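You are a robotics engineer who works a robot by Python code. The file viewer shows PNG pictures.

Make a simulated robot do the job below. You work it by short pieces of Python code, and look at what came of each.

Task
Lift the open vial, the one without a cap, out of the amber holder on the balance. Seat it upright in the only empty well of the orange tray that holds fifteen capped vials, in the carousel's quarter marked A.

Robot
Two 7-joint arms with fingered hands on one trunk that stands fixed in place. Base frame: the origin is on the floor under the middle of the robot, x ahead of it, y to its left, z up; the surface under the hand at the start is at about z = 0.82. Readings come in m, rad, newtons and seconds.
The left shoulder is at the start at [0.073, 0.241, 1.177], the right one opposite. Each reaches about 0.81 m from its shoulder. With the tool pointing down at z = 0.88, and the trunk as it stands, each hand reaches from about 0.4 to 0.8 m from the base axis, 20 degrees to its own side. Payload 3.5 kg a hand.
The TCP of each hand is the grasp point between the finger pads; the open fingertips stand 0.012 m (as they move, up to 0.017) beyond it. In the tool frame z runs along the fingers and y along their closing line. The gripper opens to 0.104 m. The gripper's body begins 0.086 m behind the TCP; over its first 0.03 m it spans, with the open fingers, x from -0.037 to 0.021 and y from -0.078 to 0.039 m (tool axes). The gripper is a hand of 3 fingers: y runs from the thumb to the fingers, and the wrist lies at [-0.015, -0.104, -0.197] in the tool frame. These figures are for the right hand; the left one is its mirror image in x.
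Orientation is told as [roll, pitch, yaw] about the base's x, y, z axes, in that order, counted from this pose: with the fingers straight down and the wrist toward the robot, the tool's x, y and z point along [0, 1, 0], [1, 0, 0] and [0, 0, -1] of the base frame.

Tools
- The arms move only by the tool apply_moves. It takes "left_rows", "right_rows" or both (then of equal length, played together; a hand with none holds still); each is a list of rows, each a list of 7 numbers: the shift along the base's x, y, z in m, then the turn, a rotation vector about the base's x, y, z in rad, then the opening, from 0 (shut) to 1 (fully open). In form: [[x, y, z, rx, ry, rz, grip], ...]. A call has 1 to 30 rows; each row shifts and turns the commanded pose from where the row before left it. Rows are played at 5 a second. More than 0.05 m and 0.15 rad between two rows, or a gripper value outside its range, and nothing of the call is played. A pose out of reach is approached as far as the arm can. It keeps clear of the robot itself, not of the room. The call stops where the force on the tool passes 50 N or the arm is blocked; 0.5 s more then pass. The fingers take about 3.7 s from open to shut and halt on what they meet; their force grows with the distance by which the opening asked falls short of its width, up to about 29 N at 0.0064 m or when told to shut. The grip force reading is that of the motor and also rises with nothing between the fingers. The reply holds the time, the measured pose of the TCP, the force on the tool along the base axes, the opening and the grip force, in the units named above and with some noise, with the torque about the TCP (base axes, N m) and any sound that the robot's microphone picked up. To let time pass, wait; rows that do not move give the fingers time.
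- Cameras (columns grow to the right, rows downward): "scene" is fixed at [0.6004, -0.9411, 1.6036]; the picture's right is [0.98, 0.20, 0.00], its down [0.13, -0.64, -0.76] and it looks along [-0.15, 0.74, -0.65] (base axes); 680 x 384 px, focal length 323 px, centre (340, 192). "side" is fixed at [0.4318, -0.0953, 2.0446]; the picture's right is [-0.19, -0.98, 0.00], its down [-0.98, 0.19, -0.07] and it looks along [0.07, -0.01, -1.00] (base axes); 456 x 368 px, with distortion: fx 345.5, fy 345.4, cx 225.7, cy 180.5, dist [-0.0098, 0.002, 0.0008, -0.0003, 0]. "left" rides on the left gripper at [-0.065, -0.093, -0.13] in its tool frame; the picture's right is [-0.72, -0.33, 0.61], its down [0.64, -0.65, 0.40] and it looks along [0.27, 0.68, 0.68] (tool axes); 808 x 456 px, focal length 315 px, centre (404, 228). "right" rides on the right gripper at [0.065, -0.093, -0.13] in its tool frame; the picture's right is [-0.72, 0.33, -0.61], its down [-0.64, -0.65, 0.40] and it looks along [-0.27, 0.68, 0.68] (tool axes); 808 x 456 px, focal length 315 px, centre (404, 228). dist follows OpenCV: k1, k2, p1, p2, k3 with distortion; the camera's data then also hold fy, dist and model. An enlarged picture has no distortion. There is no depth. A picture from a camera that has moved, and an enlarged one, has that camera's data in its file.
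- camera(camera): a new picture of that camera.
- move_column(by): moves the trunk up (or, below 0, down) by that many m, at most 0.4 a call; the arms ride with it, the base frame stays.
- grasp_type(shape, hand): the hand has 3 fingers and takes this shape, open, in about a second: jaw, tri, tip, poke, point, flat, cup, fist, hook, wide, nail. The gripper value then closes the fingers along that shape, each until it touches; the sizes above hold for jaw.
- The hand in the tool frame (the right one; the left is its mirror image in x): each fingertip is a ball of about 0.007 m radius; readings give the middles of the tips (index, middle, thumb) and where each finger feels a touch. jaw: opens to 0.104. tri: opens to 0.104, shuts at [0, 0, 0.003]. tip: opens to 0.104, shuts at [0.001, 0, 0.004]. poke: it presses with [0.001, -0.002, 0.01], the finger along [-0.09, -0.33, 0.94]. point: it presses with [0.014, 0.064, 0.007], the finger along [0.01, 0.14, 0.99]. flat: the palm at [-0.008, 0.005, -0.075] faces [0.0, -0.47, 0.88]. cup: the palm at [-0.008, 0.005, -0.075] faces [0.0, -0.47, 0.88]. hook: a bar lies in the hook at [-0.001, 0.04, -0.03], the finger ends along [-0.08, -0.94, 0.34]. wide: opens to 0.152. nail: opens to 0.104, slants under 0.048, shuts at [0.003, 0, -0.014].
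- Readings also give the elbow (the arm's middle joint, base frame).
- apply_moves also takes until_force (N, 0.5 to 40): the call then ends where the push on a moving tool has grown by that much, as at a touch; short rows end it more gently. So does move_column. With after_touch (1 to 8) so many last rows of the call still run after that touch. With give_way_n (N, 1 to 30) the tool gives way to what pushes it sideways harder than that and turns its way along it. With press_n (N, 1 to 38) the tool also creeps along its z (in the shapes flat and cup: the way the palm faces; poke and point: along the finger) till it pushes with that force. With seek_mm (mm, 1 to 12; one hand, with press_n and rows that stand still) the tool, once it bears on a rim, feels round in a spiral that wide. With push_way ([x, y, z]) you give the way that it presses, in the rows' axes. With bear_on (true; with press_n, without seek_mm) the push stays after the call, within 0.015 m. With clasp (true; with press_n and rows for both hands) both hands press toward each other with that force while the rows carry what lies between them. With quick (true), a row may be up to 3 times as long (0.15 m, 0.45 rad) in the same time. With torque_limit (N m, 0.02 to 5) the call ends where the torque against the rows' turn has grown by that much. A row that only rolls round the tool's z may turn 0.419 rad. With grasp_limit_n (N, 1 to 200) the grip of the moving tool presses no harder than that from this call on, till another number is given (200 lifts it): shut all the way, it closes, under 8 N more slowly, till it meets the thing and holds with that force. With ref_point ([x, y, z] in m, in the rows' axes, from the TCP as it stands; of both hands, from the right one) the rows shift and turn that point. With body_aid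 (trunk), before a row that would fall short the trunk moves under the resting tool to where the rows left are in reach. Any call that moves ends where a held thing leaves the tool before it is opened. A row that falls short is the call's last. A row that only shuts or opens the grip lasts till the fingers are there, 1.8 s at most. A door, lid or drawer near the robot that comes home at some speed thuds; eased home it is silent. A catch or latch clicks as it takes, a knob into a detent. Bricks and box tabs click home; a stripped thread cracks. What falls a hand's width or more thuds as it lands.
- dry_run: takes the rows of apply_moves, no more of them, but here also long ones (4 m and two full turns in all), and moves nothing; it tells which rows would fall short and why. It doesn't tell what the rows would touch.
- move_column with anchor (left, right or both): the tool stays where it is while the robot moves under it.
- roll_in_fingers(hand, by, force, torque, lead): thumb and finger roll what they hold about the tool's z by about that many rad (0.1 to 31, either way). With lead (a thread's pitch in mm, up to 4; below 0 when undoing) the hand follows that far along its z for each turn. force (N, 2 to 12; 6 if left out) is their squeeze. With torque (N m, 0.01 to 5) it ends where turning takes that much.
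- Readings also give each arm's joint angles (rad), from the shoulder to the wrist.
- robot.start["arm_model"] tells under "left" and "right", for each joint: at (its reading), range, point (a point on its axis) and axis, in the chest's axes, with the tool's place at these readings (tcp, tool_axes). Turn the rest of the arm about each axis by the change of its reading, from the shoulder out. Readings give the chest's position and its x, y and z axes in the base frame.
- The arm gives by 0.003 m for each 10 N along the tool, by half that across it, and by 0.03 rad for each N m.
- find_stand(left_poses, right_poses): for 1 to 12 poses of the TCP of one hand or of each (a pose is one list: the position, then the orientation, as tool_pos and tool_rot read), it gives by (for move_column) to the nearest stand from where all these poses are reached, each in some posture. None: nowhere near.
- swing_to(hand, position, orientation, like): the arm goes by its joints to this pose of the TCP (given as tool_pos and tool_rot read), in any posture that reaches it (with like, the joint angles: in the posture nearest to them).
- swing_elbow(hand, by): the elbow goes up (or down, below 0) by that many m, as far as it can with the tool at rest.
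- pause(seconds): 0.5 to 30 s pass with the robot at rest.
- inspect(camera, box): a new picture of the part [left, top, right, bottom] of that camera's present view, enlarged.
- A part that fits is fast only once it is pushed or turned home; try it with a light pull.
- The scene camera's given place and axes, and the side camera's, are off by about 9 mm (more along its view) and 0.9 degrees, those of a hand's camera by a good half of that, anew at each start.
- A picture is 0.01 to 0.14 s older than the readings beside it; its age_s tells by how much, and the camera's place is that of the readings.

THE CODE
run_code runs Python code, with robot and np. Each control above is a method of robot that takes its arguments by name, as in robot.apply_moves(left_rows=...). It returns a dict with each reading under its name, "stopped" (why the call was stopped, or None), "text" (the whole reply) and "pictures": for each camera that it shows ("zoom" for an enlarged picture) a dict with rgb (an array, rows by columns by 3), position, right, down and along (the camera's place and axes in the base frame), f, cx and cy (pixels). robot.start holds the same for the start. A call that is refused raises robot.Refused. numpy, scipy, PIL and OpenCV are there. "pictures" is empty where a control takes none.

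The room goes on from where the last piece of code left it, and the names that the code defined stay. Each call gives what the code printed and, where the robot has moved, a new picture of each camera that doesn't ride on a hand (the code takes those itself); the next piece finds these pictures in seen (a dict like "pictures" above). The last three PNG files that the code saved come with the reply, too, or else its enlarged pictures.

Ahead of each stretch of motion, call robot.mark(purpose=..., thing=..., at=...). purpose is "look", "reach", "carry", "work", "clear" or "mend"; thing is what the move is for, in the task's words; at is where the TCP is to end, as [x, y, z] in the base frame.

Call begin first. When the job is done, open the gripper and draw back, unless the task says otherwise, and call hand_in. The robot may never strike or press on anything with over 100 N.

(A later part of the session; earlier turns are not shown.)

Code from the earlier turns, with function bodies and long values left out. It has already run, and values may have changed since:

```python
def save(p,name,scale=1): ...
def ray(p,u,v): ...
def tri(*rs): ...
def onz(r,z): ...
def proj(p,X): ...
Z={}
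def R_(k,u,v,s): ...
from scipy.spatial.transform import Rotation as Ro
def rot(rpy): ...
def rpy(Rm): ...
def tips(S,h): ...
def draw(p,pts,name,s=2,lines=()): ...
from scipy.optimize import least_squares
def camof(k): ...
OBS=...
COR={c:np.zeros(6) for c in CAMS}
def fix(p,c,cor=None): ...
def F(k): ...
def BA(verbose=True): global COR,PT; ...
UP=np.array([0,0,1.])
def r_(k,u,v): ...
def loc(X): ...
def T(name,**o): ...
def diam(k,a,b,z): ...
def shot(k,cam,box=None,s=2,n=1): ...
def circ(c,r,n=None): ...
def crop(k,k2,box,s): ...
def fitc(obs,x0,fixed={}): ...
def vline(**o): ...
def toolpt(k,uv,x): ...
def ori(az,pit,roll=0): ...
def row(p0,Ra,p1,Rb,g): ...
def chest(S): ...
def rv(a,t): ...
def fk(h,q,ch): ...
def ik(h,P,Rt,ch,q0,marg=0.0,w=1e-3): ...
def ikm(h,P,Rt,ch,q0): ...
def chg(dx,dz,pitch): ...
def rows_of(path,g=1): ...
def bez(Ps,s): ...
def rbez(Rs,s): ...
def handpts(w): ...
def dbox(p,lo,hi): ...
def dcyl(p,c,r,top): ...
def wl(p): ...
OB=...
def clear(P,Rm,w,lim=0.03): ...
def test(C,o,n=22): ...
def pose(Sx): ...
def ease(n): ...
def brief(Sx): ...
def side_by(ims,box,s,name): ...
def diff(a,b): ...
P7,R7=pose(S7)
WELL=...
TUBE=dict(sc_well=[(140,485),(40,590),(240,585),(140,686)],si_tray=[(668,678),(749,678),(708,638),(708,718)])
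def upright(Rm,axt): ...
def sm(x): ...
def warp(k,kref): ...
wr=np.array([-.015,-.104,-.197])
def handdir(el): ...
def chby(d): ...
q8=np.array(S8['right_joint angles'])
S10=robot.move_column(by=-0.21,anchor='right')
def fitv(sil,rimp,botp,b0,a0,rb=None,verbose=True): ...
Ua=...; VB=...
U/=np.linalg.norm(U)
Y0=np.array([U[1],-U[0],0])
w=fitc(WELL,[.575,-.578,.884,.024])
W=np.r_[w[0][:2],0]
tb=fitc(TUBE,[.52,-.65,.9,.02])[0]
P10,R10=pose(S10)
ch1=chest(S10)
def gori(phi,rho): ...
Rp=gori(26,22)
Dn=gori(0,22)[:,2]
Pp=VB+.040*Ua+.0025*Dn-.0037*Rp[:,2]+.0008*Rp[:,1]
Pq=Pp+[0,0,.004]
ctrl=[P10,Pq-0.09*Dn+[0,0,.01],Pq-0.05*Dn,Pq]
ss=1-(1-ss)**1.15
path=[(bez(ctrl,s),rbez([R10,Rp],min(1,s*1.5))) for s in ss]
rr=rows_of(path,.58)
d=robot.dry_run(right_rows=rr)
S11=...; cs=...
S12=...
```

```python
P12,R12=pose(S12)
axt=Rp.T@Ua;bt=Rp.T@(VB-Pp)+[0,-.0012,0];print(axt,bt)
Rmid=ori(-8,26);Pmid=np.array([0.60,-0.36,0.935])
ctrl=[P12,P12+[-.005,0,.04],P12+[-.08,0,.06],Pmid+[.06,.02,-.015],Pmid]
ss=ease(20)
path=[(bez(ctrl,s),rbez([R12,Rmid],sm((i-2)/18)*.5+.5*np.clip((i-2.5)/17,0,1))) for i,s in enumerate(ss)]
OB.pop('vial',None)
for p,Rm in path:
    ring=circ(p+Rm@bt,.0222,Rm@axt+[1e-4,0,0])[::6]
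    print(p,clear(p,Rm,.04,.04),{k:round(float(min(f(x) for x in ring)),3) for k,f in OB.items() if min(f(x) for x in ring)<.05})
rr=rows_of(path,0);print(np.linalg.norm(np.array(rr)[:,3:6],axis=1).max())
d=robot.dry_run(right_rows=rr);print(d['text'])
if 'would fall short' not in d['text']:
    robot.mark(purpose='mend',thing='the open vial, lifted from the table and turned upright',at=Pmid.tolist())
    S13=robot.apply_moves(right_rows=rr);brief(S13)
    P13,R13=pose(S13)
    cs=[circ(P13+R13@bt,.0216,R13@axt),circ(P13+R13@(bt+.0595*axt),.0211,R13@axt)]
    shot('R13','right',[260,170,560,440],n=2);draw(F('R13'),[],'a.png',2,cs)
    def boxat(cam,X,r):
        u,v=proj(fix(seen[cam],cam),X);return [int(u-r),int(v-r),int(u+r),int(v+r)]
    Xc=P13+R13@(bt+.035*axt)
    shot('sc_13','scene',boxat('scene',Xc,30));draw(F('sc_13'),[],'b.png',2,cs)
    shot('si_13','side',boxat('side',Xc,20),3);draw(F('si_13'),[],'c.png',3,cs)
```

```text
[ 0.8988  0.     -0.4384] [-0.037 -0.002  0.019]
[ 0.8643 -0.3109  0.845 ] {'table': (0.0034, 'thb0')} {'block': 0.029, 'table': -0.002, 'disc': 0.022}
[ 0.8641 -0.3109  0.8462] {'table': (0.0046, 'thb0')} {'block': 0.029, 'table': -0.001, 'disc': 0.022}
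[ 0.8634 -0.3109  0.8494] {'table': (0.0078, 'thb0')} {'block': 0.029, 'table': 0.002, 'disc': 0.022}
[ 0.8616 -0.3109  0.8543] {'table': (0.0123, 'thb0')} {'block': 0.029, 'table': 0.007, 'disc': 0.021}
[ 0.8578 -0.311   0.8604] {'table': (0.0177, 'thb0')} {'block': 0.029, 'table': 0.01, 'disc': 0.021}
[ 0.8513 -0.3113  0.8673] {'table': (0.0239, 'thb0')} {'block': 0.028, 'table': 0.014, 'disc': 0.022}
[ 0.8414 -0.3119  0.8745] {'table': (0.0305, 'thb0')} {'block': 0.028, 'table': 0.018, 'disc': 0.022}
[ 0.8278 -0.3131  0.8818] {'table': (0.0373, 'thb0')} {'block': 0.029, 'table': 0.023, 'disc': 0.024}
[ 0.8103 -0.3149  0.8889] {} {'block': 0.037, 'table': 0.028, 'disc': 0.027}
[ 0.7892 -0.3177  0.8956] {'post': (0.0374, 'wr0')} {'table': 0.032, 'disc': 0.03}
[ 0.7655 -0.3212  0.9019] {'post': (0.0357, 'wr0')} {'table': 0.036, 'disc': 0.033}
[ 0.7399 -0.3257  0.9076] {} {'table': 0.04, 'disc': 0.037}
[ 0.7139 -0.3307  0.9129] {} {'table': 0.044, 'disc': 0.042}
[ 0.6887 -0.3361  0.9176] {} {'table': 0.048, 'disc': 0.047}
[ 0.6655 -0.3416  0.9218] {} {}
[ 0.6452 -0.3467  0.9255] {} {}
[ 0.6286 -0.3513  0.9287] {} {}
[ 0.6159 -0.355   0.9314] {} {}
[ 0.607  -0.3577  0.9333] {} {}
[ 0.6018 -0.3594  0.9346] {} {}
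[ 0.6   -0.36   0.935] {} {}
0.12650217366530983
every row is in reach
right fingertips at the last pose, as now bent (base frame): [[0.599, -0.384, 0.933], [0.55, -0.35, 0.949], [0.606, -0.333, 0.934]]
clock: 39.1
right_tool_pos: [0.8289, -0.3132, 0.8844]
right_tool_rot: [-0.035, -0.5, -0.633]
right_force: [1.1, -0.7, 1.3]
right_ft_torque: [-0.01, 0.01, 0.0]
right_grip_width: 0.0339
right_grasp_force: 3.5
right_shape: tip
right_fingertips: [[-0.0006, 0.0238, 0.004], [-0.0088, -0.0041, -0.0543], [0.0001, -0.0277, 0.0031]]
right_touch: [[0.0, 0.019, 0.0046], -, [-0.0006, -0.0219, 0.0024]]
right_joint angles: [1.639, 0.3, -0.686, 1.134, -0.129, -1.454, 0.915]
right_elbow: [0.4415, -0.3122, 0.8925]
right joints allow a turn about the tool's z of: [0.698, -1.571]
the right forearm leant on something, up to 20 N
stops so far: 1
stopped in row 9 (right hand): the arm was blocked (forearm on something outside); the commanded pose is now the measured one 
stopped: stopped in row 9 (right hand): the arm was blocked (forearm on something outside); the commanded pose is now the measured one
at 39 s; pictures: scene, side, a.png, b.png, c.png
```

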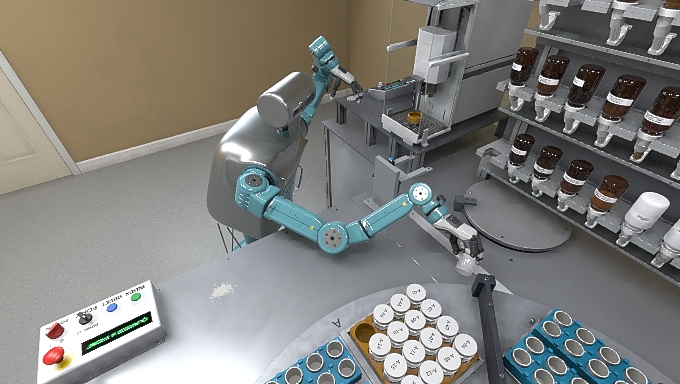

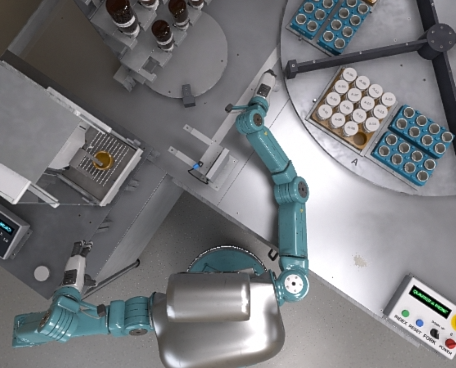

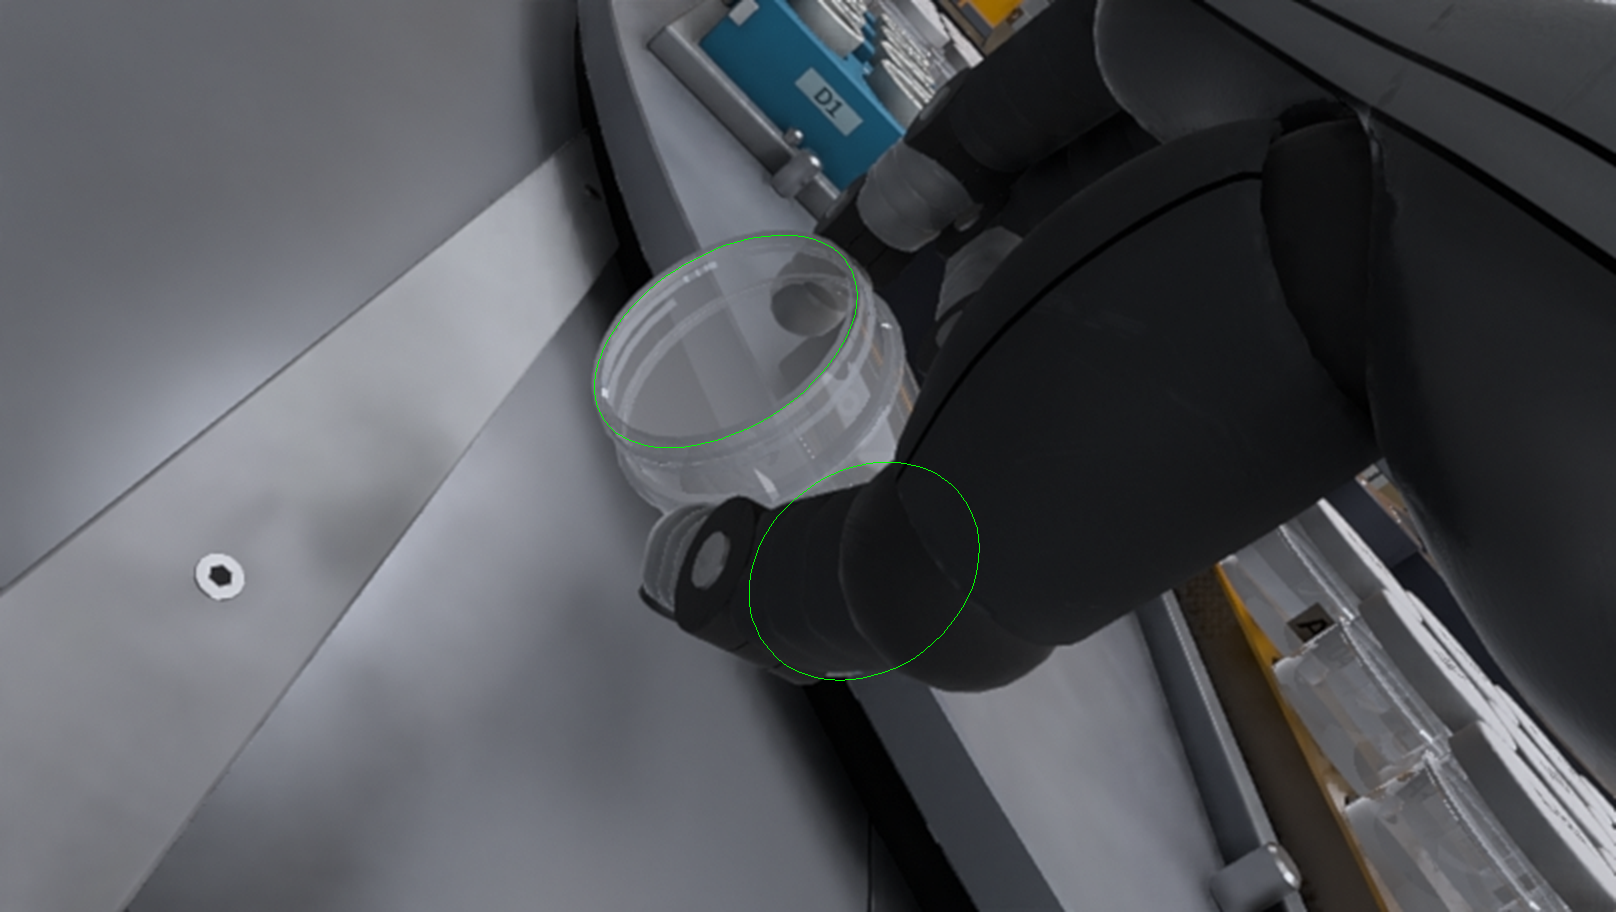

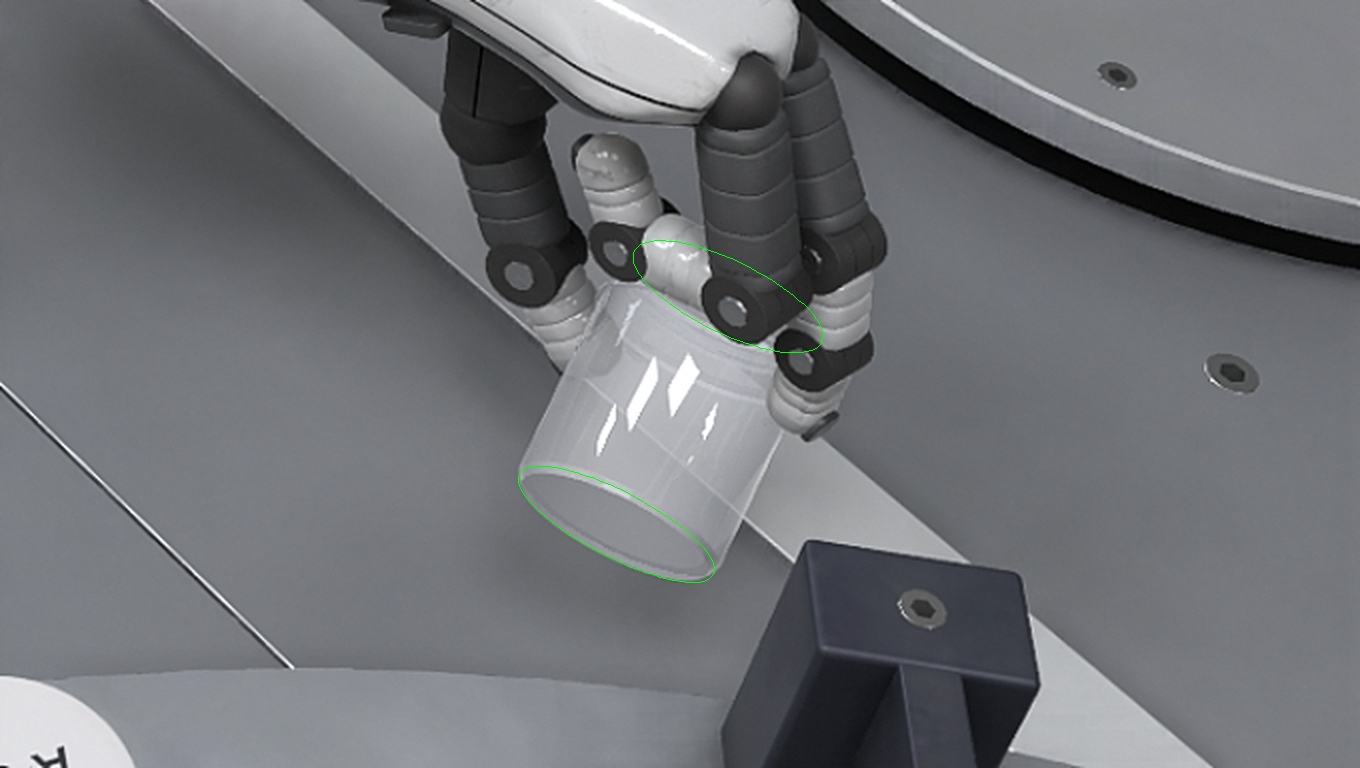

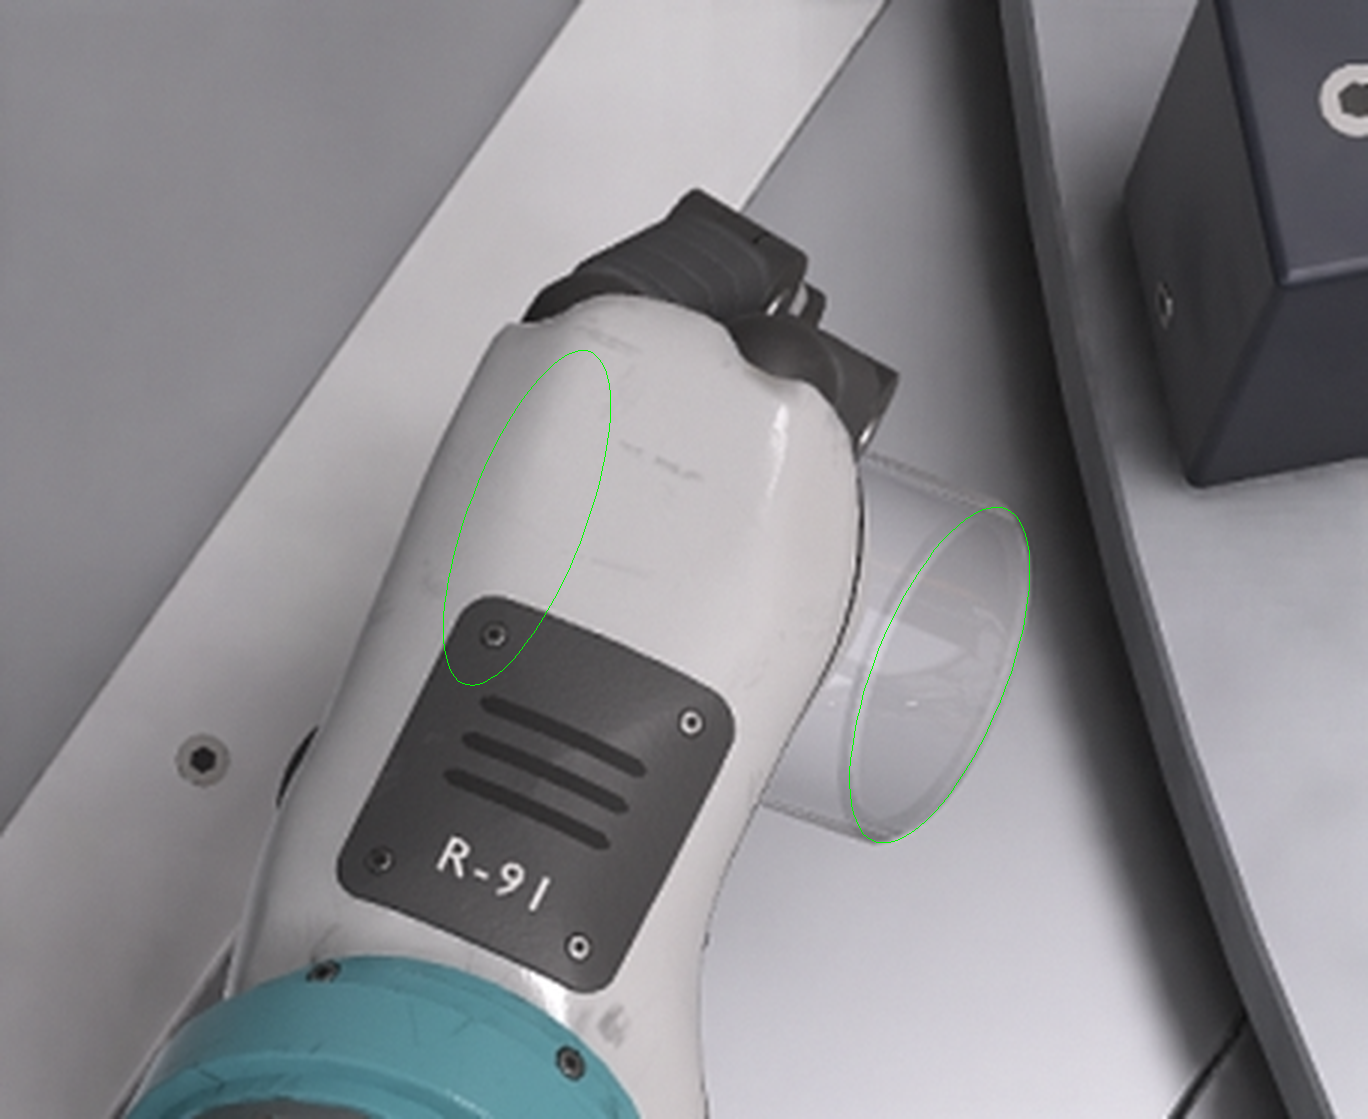

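```python
q13=np.array(S13['right_joint angles']);pts=fk('right',q13,chest(S13))[2];print(pts[5],np.linalg.norm(pts[5]-pts[1]))
robot.mark(purpose='mend',thing='the open vial; trunk up so that the elbow clears the table',at=(P13+[0,0,.1]).tolist())
S14=robot.move_column(by=0.10);print(S14['text'])
shot('R14','right',[260,170,560,440],n=1)
side_by([diff(Z['R12']['rgb'],Z['R13']['rgb']),diff(Z['R13']['rgb'],Z['R14']['rgb'])],(280,100,480,280),4,'a.png')
ch2=chest(S14);q14=np.array(S14['right_joint angles'])
Rw=ori(-3,26);Pab=W+[0,0,.945]-Rw@bt
for g in ([1.6,1.3,-1.3,1.9,.3,-1.3,2.7],[2.0,1.3,-1.6,1.9,.5,-1.3,2.7],[1.3,1.2,-1.,1.9,.1,-1.3,2.7]):
    qw,e=ik('right',Pab,Rw,ch2,np.array(g));print(qw,e,fk('right',qw,ch2)[2][3])
    for s in np.linspace(0,1,9):
        p,Rm,pts=fk('right',q14+(qw-q14)*s,ch2);print('   ',p,Rm@axt,pts[3])
```

```text
[ 0.6751 -0.21    1.0082] 0.5203339023092987
clock: 40.9
left_tool_pos: [0.3477, 0.3289, 1.1326]
left_tool_rot: [-0.002, 0.002, 0.003]
left_force: [0.6, 0.4, -0.3]
left_ft_torque: [0.01, -0.02, 0.02]
left_grip_width: 0.1039
left_grasp_force: 0.0
left_shape: jaw
left_fingertips: [[-0.0058, 0.0582, 0.0027], [0.0112, 0.0589, 0.0036], [-0.0003, -0.0587, 0.0017]]
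left_joint angles: [2.36, 1.337, -0.915, 2.211, -1.25, 2.014, -2.201]
left_elbow: [0.1823, 0.5294, 1.129]
right_tool_pos: [0.8298, -0.3129, 0.9828]
right_tool_rot: [-0.037, -0.497, -0.63]
right_force: [0.2, -1.4, -0.8]
right_ft_torque: [0.03, -0.02, -0.01]
right_grip_width: 0.0339
right_grasp_force: 3.8
right_shape: tip
right_fingertips: [[-0.0006, 0.0238, 0.004], [-0.0084, -0.0038, -0.0539], [0.0001, -0.0277, 0.0031]]
right_touch: [[-0.0001, 0.0192, 0.0047], -, [-0.0001, -0.0217, 0.0031]]
right_joint angles: [1.588, 0.059, -0.344, 0.705, -0.452, -1.182, 0.805]
right_elbow: [0.4127, -0.2504, 1.0204]
trunk travel left (down, up): [-0.166, 0.588]
chest position: [0.0944, 0.0004, 1.0711]
chest axes: [[0.9654, 0.0, -0.2609], [0.0, 1.0, 0.0001], [0.2609, -0.0001, 0.9654]]
stops so far: 1
[ 1.5719  1.634  -1.3419  2.0014  0.3791 -1.1359  2.7255] 2.95319891176472e-06 [ 0.1239 -0.5429  1.0698]
    [ 0.8304 -0.3118  0.9817] [0.3839 0.8518 0.3564] [ 0.4129 -0.2483  1.0184]
    [ 0.8281 -0.3844  1.0388] [0.3741 0.7631 0.5271] [ 0.406  -0.3039  1.018 ]
    [ 0.8129 -0.4386  1.0854] [0.2913 0.696  0.6564] [ 0.3892 -0.3576  1.0199]
    [ 0.7896 -0.4768  1.1152] [0.1811 0.6413 0.7456] [ 0.3627 -0.4076  1.0239]
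    [ 0.7613 -0.5039  1.1243] [0.0793 0.58   0.8108] [ 0.3274 -0.4518  1.0299]
    [ 0.7279 -0.5256  1.1124] [0.0088 0.4942 0.8693] [ 0.2844 -0.4889  1.0378]
    [ 0.6871 -0.5461  1.082 ] [-0.0212  0.372   0.928 ] [ 0.235  -0.5172  1.0474]
    [ 0.6359 -0.5662  1.0381] [-0.0165  0.2068  0.9783] [ 0.1809 -0.5355  1.0582]
    [ 0.572  -0.5833  0.9866] [-0. -0.  1.] [ 0.1239 -0.5429  1.0698]
[ 1.9254  1.6326 -1.6788  2.0014  0.3758 -1.1446  2.7014] 3.2016370657197083e-06 [ 0.1237 -0.5429  1.0636]
    [ 0.8304 -0.3118  0.9817] [0.3839 0.8518 0.3564] [ 0.4129 -0.2483  1.0184]
    [ 0.8296 -0.3784  1.0683] [0.351  0.7881 0.5058] [ 0.408  -0.3029  1.0304]
    [ 0.8132 -0.4247  1.1353] [0.2513 0.7497 0.6122] [ 0.3928 -0.3558  1.0428]
    [ 0.7889 -0.4567  1.175 ] [0.1352 0.7192 0.6816] [ 0.3674 -0.4054  1.0544]
    [ 0.761  -0.4827  1.1842] [0.038  0.6731 0.7386] [ 0.3324 -0.4498  1.064 ]
    [ 0.7288 -0.5093  1.1647] [-0.0207  0.592   0.8057] [ 0.2889 -0.4873  1.0705]
    [ 0.6887 -0.5381  1.1208] [-0.0361  0.4594  0.8875] [ 0.2383 -0.5162  1.0731]
    [ 0.6369 -0.5656  1.0591] [-0.0194  0.2626  0.9648] [ 0.1824 -0.5352  1.0709]
    [ 0.572  -0.5833  0.9866] [-0. -0.  1.] [ 0.1237 -0.5429  1.0636]
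[ 1.2742  1.6418 -1.0602  2.0014  0.382  -1.1274  2.749 ] 4.4165412232536424e-06 [ 0.1242 -0.5428  1.0758]
    [ 0.8304 -0.3118  0.9817] [0.3839 0.8518 0.3564] [ 0.4129 -0.2483  1.0184]
    [ 0.8258 -0.39    1.014 ] [0.3953 0.7407 0.5433] [ 0.4039 -0.3051  1.0077]
    [ 0.8092 -0.4519  1.0431] [0.3301 0.6468 0.6876] [ 0.3844 -0.3597  1.0008]
    [ 0.7843 -0.497   1.0641] [0.228  0.5703 0.7892] [ 0.3554 -0.4102  0.9988]
    [ 0.7541 -0.5276  1.0733] [0.124  0.497  0.8589] [ 0.3181 -0.4546  1.0024]
    [ 0.7192 -0.5477  1.0686] [0.0428 0.4109 0.9107] [ 0.2743 -0.4913  1.012 ]
    [ 0.6786 -0.5619  1.0504] [-0.0025  0.301   0.9537] [ 0.226  -0.5189  1.0277]
    [ 0.6303 -0.5734  1.0216] [-0.012   0.1632  0.9866] [ 0.1752 -0.5363  1.0492]
    [ 0.572  -0.5833  0.9866] [-0. -0.  1.] [ 0.1242 -0.5428  1.0758]
at 41 s; pictures: scene, side, a.png
```

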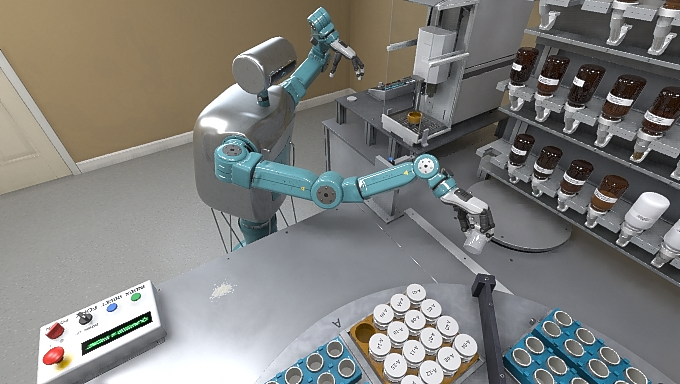

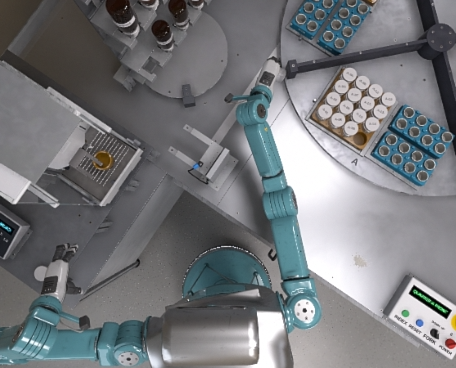

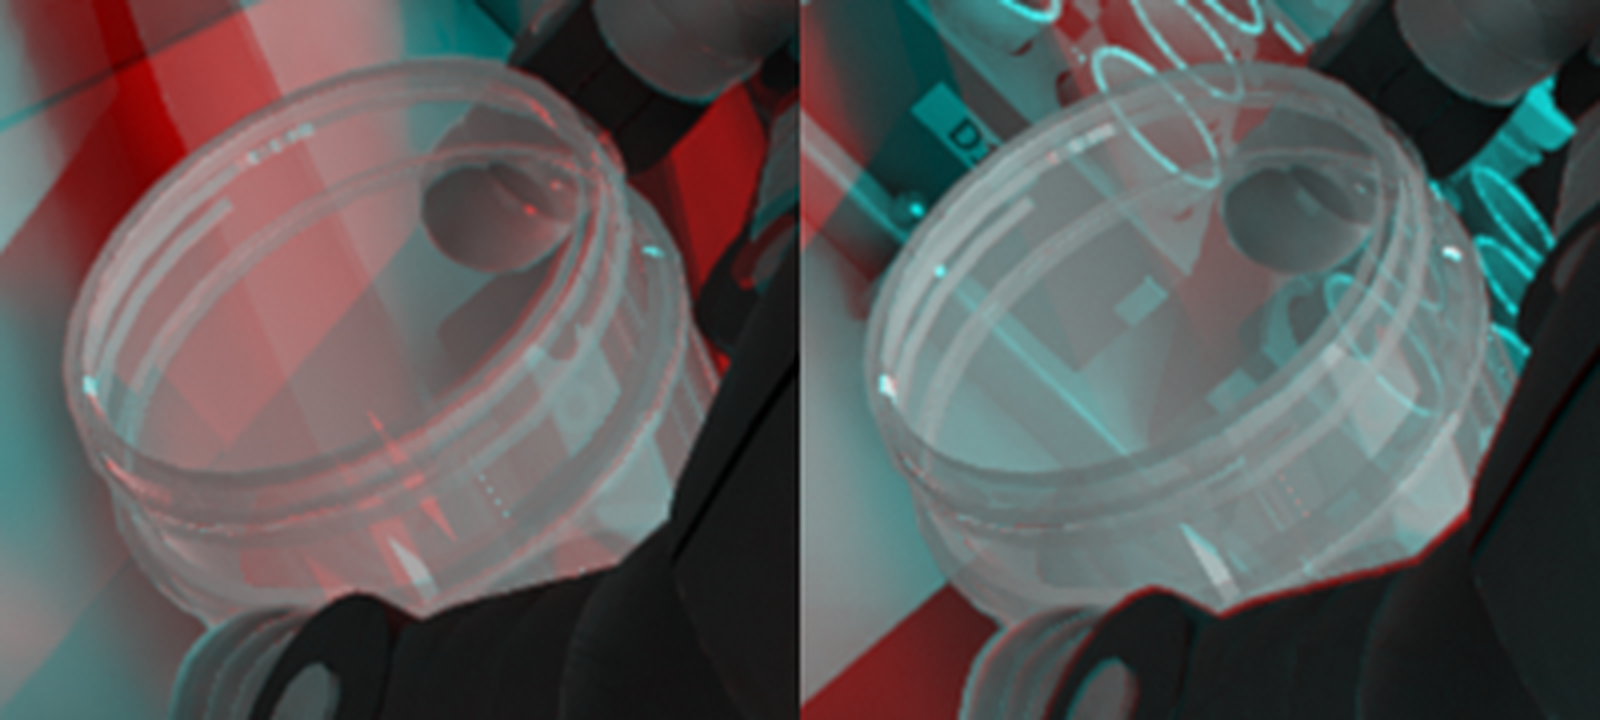

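```python
Rw=ori(-2,26);Pab=W+[0,0,.945]-Rw@bt
qw,e=ik('right',Pab,Rw,ch2,np.array([1.3,1.62,-1.08,2.0,.38,-1.13,2.74]));print(qw,e)
robot.mark(purpose='carry',thing='the open vial, to the empty well of the orange tray',at=(W+[0,0,.86]-Rw@bt).tolist())
S15=robot.swing_to(hand='right',position=Pab.tolist(),orientation=rpy(Rw).tolist(),like=qw.tolist());brief(S15);print(Pab,rpy(Rw))
P15,R15=pose(S15)
def vc(P,Rm): return [circ(P+Rm@bt,.0216,Rm@axt),circ(P+Rm@(bt+.0595*axt),.0211,Rm@axt),circ(W+[0,0,.8831],.0241)]
cs=vc(P15,R15)
shot('R15','right',[260,170,560,440],n=2);draw(F('R15'),[],'a.png',2,cs)
shot('sc_15','scene',[320,280,420,365]);draw(F('sc_15'),[],'b.png',2,cs)
shot('si_15','side',[335,108,395,160],3);draw(F('si_15'),[],'c.png',3,cs)
```

```text
[ 1.2971  1.6512 -1.0859  1.9991  0.3859 -1.0992  2.7412] 4.3976470268426453e-07
clock: 44.3
right_tool_pos: [0.5717, -0.5834, 0.9865]
right_tool_rot: [1.115, -0.004, -1.602]
right_force: [-0.4, -0.3, 0.2]
right_ft_torque: [-0.02, 0.03, 0.06]
right_grip_width: 0.034
right_grasp_force: 3.9
right_shape: tip
right_fingertips: [[-0.0006, 0.0238, 0.004], [-0.0084, -0.0038, -0.0539], [-0.0013, -0.028, 0.0025]]
right_touch: [[0.0005, 0.0185, 0.0038], -, [-0.0005, -0.0213, 0.0027]]
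right_joint angles: [1.241, 1.653, -1.035, 1.997, 0.386, -1.094, 2.742]
right_elbow: [0.1201, -0.544, 1.0788]
stops so far: 1 
stopped: None
[ 0.572  -0.5833  0.9866] [ 1.117   0.     -1.6057]
at 44 s; pictures: scene, side, a.png, b.png, c.png
```

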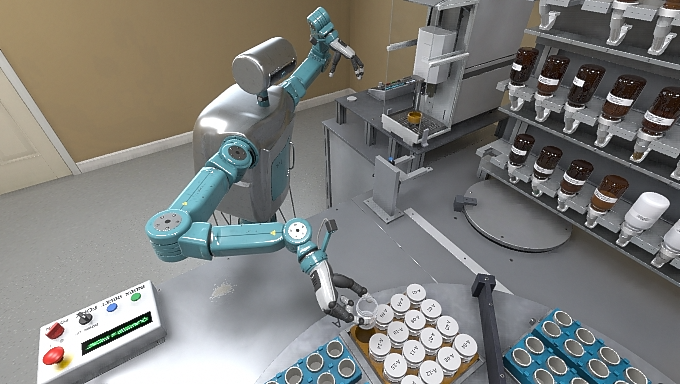

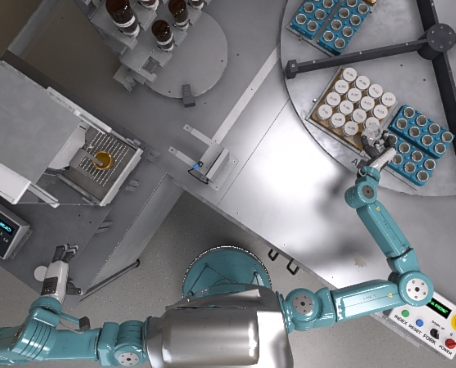

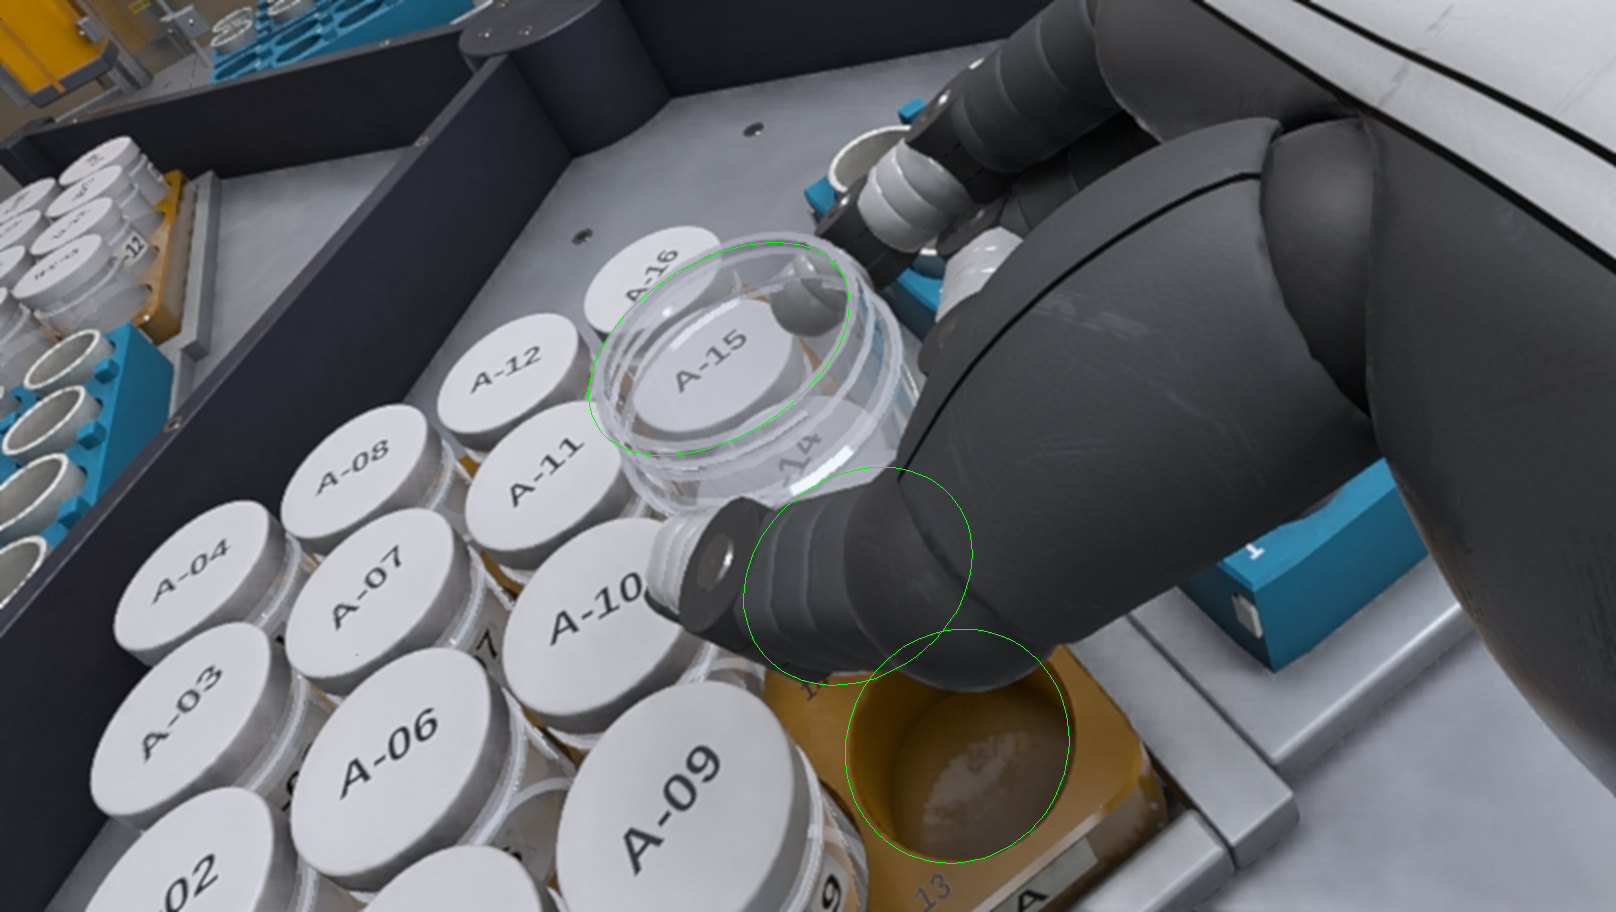

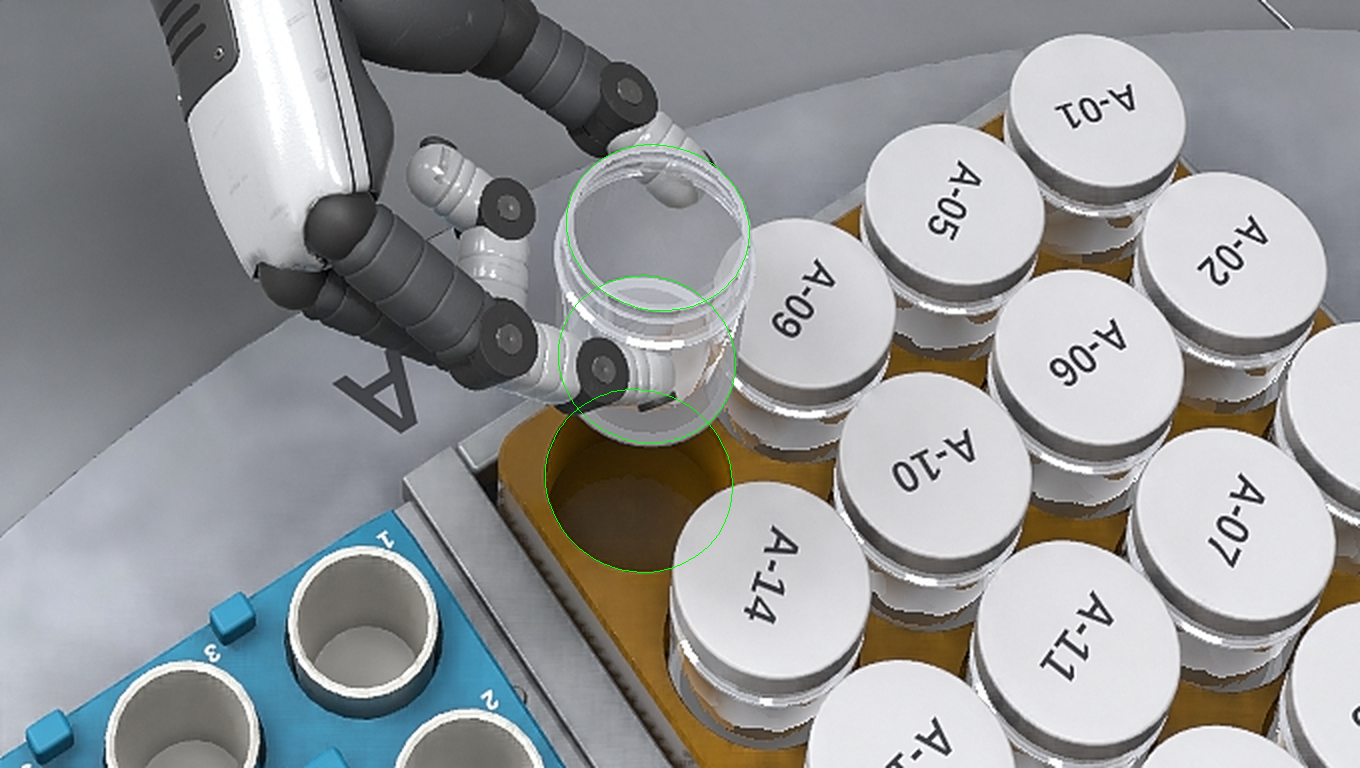

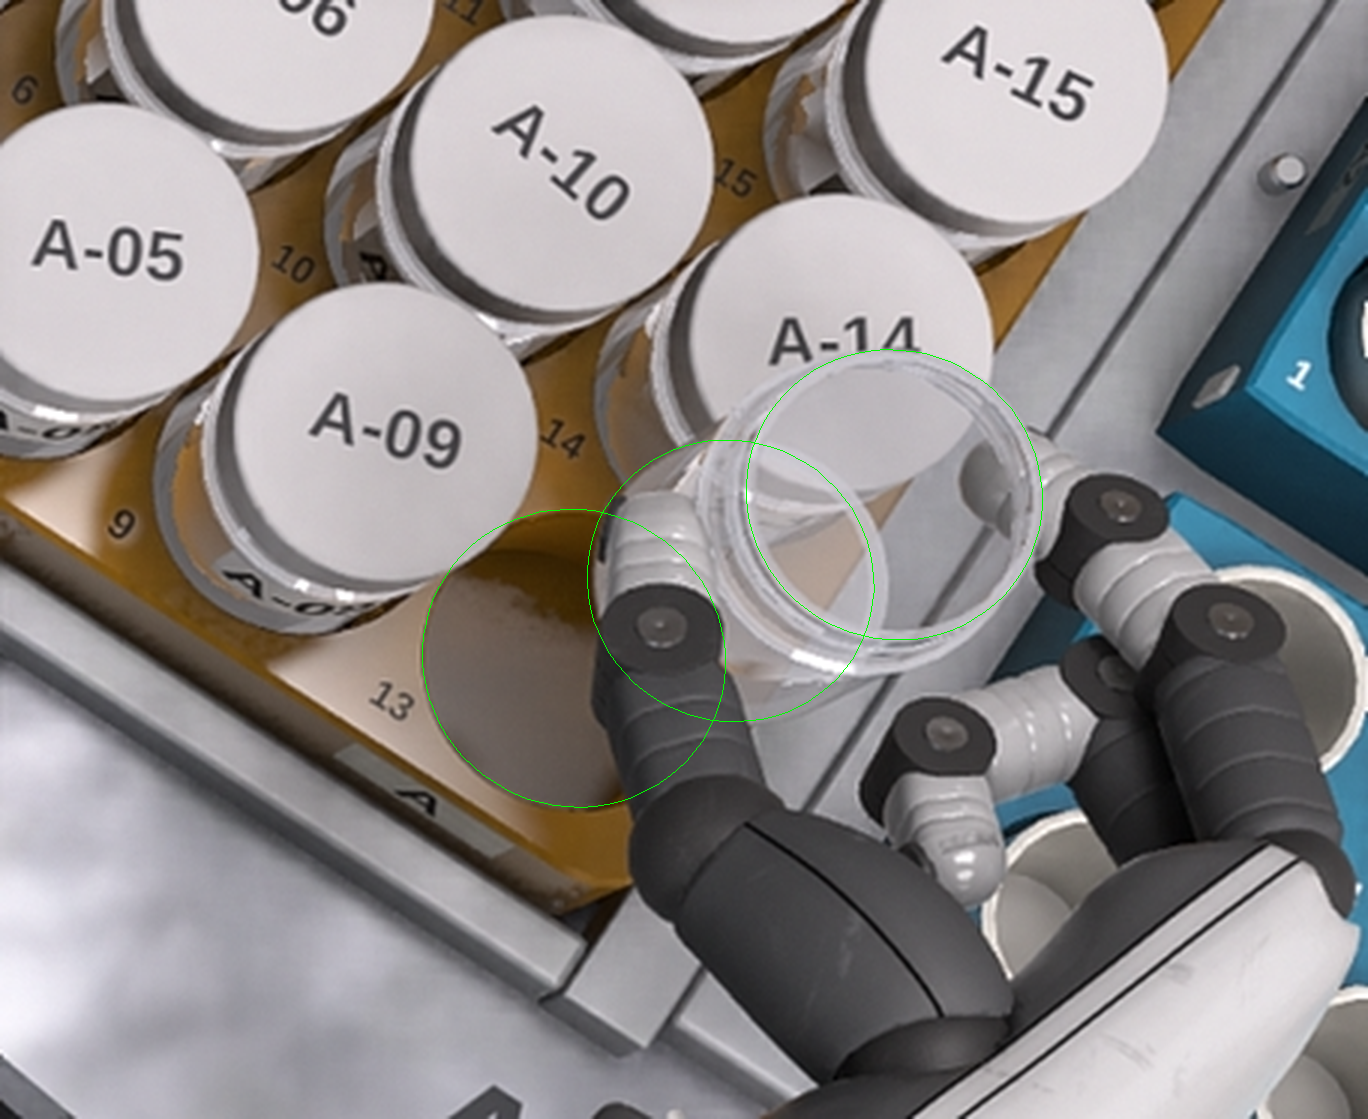

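```python
vb,va,_,_=fitv(dict(sc_15=[(738,345),(745,300)],si_15=[(650,462),(820,697)]),
 dict(sc_15=[(655,146),(564,225),(749,230),(660,312),(595,168),(720,170)],si_15=[(895,349),(1041,495),(900,641),(745,495),(1000,390),(1000,600)]),
 dict(sc_15=[(650,446),(700,430),(730,392),(610,435)],si_15=[(740,724),(780,716),(591,575),(612,500)]),W+[0,0,.945],UP)
print('offset',vb-W,'tool',R15.T@(vb-P15),bt)
J={}
for n,a,c in [('t ip',(630,90),(661,628)),('i dip',(604,369),(1121,505)),('i pip',(510,338),(1230,621)),('m dip',(508,205),(944,733))]:
    X,e=tri(r_('sc_15',*a),r_('si_15',*c));print(n,R15.T@(X-P15),X-vb,np.round(e,4))
def tray_(k,uv,P,Rm):
    o,d=r_(k,*uv);return Rm.T@(o-P),Rm.T@d
print('m pip top',tri(tray_('si_15',(1112,672),P15,R15),tray_('R15',(983,218),P15,R15),tray_('si_7',(885,287),P7,R7)))
print('m pip low',tri(tray_('sc_13',(733,311),P13,R13),tray_('sc_12',(766,452),P12,R12),tray_('si_13',(866,432),P13,R13)))
P11,R11=pose(S11);print('open',tri(tray_('sc_11',(773,440),P11,R11),tray_('si_11',(706,314),P11,R11)))
print(tips(S15,'right')-vb)
print(fitc(dict(sc_well=[(500,340),(420,368),(590,385)],si_8=[(770,760),(720,670),(620,637)]),[.575,-.578,.86,.024],{0:W[0],1:W[1],3:.0241}))
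```

```text
(array([ 0.5724, -0.582 ,  0.9448]), array([0.004 , 0.0083, 1.    ]), np.float64(0.021780587366461737), np.float64(0.059255708078029934)) [-0.2  0.1  0.1 -0.3  0.1  0.6  0.1  0.   0.4  0.3  0.2  0.3  0.1  0.2
  0.5  0.   0.3  0.1  0.1  0.   0.3  0.1  0.2  0.2 -0.4  0.2]
offset [-0.0005 -0.0007  0.9448] tool [-0.0371 -0.0015  0.019 ] [-0.037 -0.002  0.019]
t ip [ 0.0085 -0.0375 -0.0177] [-0.0118  0.0365  0.057 ] [0.0001 0.0001]
i dip [ 0.0088  0.0323 -0.01  ] [-0.0068 -0.0334  0.0541] [0. 0.]
i pip [ 0.0121  0.0375 -0.0347] [-0.0277 -0.0379  0.068 ] [0.0001 0.0001]
m dip [-0.001  -0.0006 -0.0375] [-0.0348  0.0004  0.0573] [0.0002 0.0002]
m pip top (array([ 0.0001,  0.0243, -0.0344]), [np.float64(0.0018048230529038554), np.float64(0.0033830700055234174), np.float64(0.0018908090346391904)])
m pip low (array([-0.0197,  0.027 , -0.0311]), [np.float64(0.0008362174182530455), np.float64(0.0008063117446948677), np.float64(0.00017677945797122568)])
open (array([-0.0212,  0.0303, -0.0308]), [np.float64(0.0003375233322035499), np.float64(0.0003375233322035391)])
[[ 0.0019 -0.0253  0.0395]
 [-0.0527  0.0041  0.0579]
 [ 0.0018  0.0266  0.0393]]
(array([ 0.5729, -0.5813,  0.8572,  0.0241]), np.float64(0.00032))
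at 44 s; pictures: none, as the robot has not moved
```

```python
def handpts(w):
    h=w/2+0.007;k=h-.026
    caps=[('idx',[(0,h-.002,0.004),(0.001,0.032+.7*k,-0.011),(0.004,0.038+.3*k,-0.035),(0.012,0.03,-0.085)],[.007,.009,.01,.012]),
    ('thb',[(-.001,-h-.002,0.003),(0,-0.0375-.6*k,-0.018),(0,-0.036,-0.053),(0,-0.027,-0.09)],[.0078,.01,.012,.018]),
    ('mid',[(-0.009,-0.004,-0.052),(-0.009,0.002,-0.036),(-0.011,0.027+.3*k,-0.032),(-0.016,0.032,-0.085)],[.007,.009,.011,.012]),
    ('palm',[(-0.006,0.016,-0.095),(-0.012,-0.04,-0.12)],[.025,.028]),
    ('wr',[(-0.015,-0.055,-0.132),(-0.015,-0.104,-0.197)],[.038,.055]),
    ('cam',[(0.02,-0.07,-0.135),(0.068,-0.103,-0.14)],[.01,.025])]
    return [(n+str(i),np.array(P[i])*(1-s)+np.array(P[i+1])*s,rs[i]*(1-s)+rs[i+1]*s) for n,P,rs in caps for i in range(len(P)-1) for s in np.linspace(0,1,6)]
Pseat=P15+(W+[0,0,.8572]-vb)
print(clear(Pseat,R15,.038),clear(Pseat,R15,.055))
dv=W+[0,0,.888]-vb;e=np.diff(ease(10))
rr=[[dv[0]/3*(i<3),dv[1]/3*(i<3),dv[2]*x,0,0,0,0] for i,x in enumerate(e)]
robot.mark(purpose='carry',thing='the open vial, into the empty well of the orange tray',at=Pseat.tolist())
S16=robot.apply_moves(right_rows=rr,until_force=3);brief(S16)
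P16,R16=pose(S16);bt=R15.T@(vb-P15);axt=R15.T@va
cs=[circ(W+[0,0,.888],.0216),circ(W+[0,0,.888+.0593],.0211),circ(W+[0,0,.8831],.0241)]
shot('R16','right',[260,170,560,440],n=2);draw(F('R16'),[],'a.png',2,cs)
shot('sc_16','scene',[335,295,405,350]);draw(F('sc_16'),[],'b.png',2,cs)
shot('si_16','side',[342,120,382,153],3);draw(F('si_16'),[],'c.png',3,cs)
```

```text
{'c14': (0.0039, 'idx0'), 'tray': (0.0043, 'thb0'), 'tube': (0.0026, 'mid2'), 'c09': (0.0028, 'thb0')} {'c14': (0.0027, 'idx0'), 'tray': (0.0042, 'thb0'), 'tube': (0.0011, 'mid2'), 'c09': (0.0011, 'thb0')}
clock: 47.2
right_tool_pos: [0.5724, -0.5824, 0.9291]
right_tool_rot: [1.114, -0.005, -1.603]
right_force: [0.3, -0.5, -0.4]
right_ft_torque: [-0.01, 0.02, -0.01]
right_grip_width: 0.0347
right_grasp_force: 3.0
right_shape: tip
right_fingertips: [[-0.0006, 0.0238, 0.004], [-0.0084, -0.0038, -0.0539], [-0.0013, -0.028, 0.0025]]
right_touch: [[0.0006, 0.019, 0.0031], -, [0.0, -0.0221, 0.0031]]
right_joint angles: [1.15, 1.62, -1.126, 1.974, 0.218, -1.054, 2.92]
right_elbow: [0.1284, -0.5443, 1.0687]
right joints allow a turn about the tool's z of: [0.698, -1.047]
stops so far: 1 
stopped: None
at 47 s; pictures: scene, side, a.png, b.png, c.png
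```

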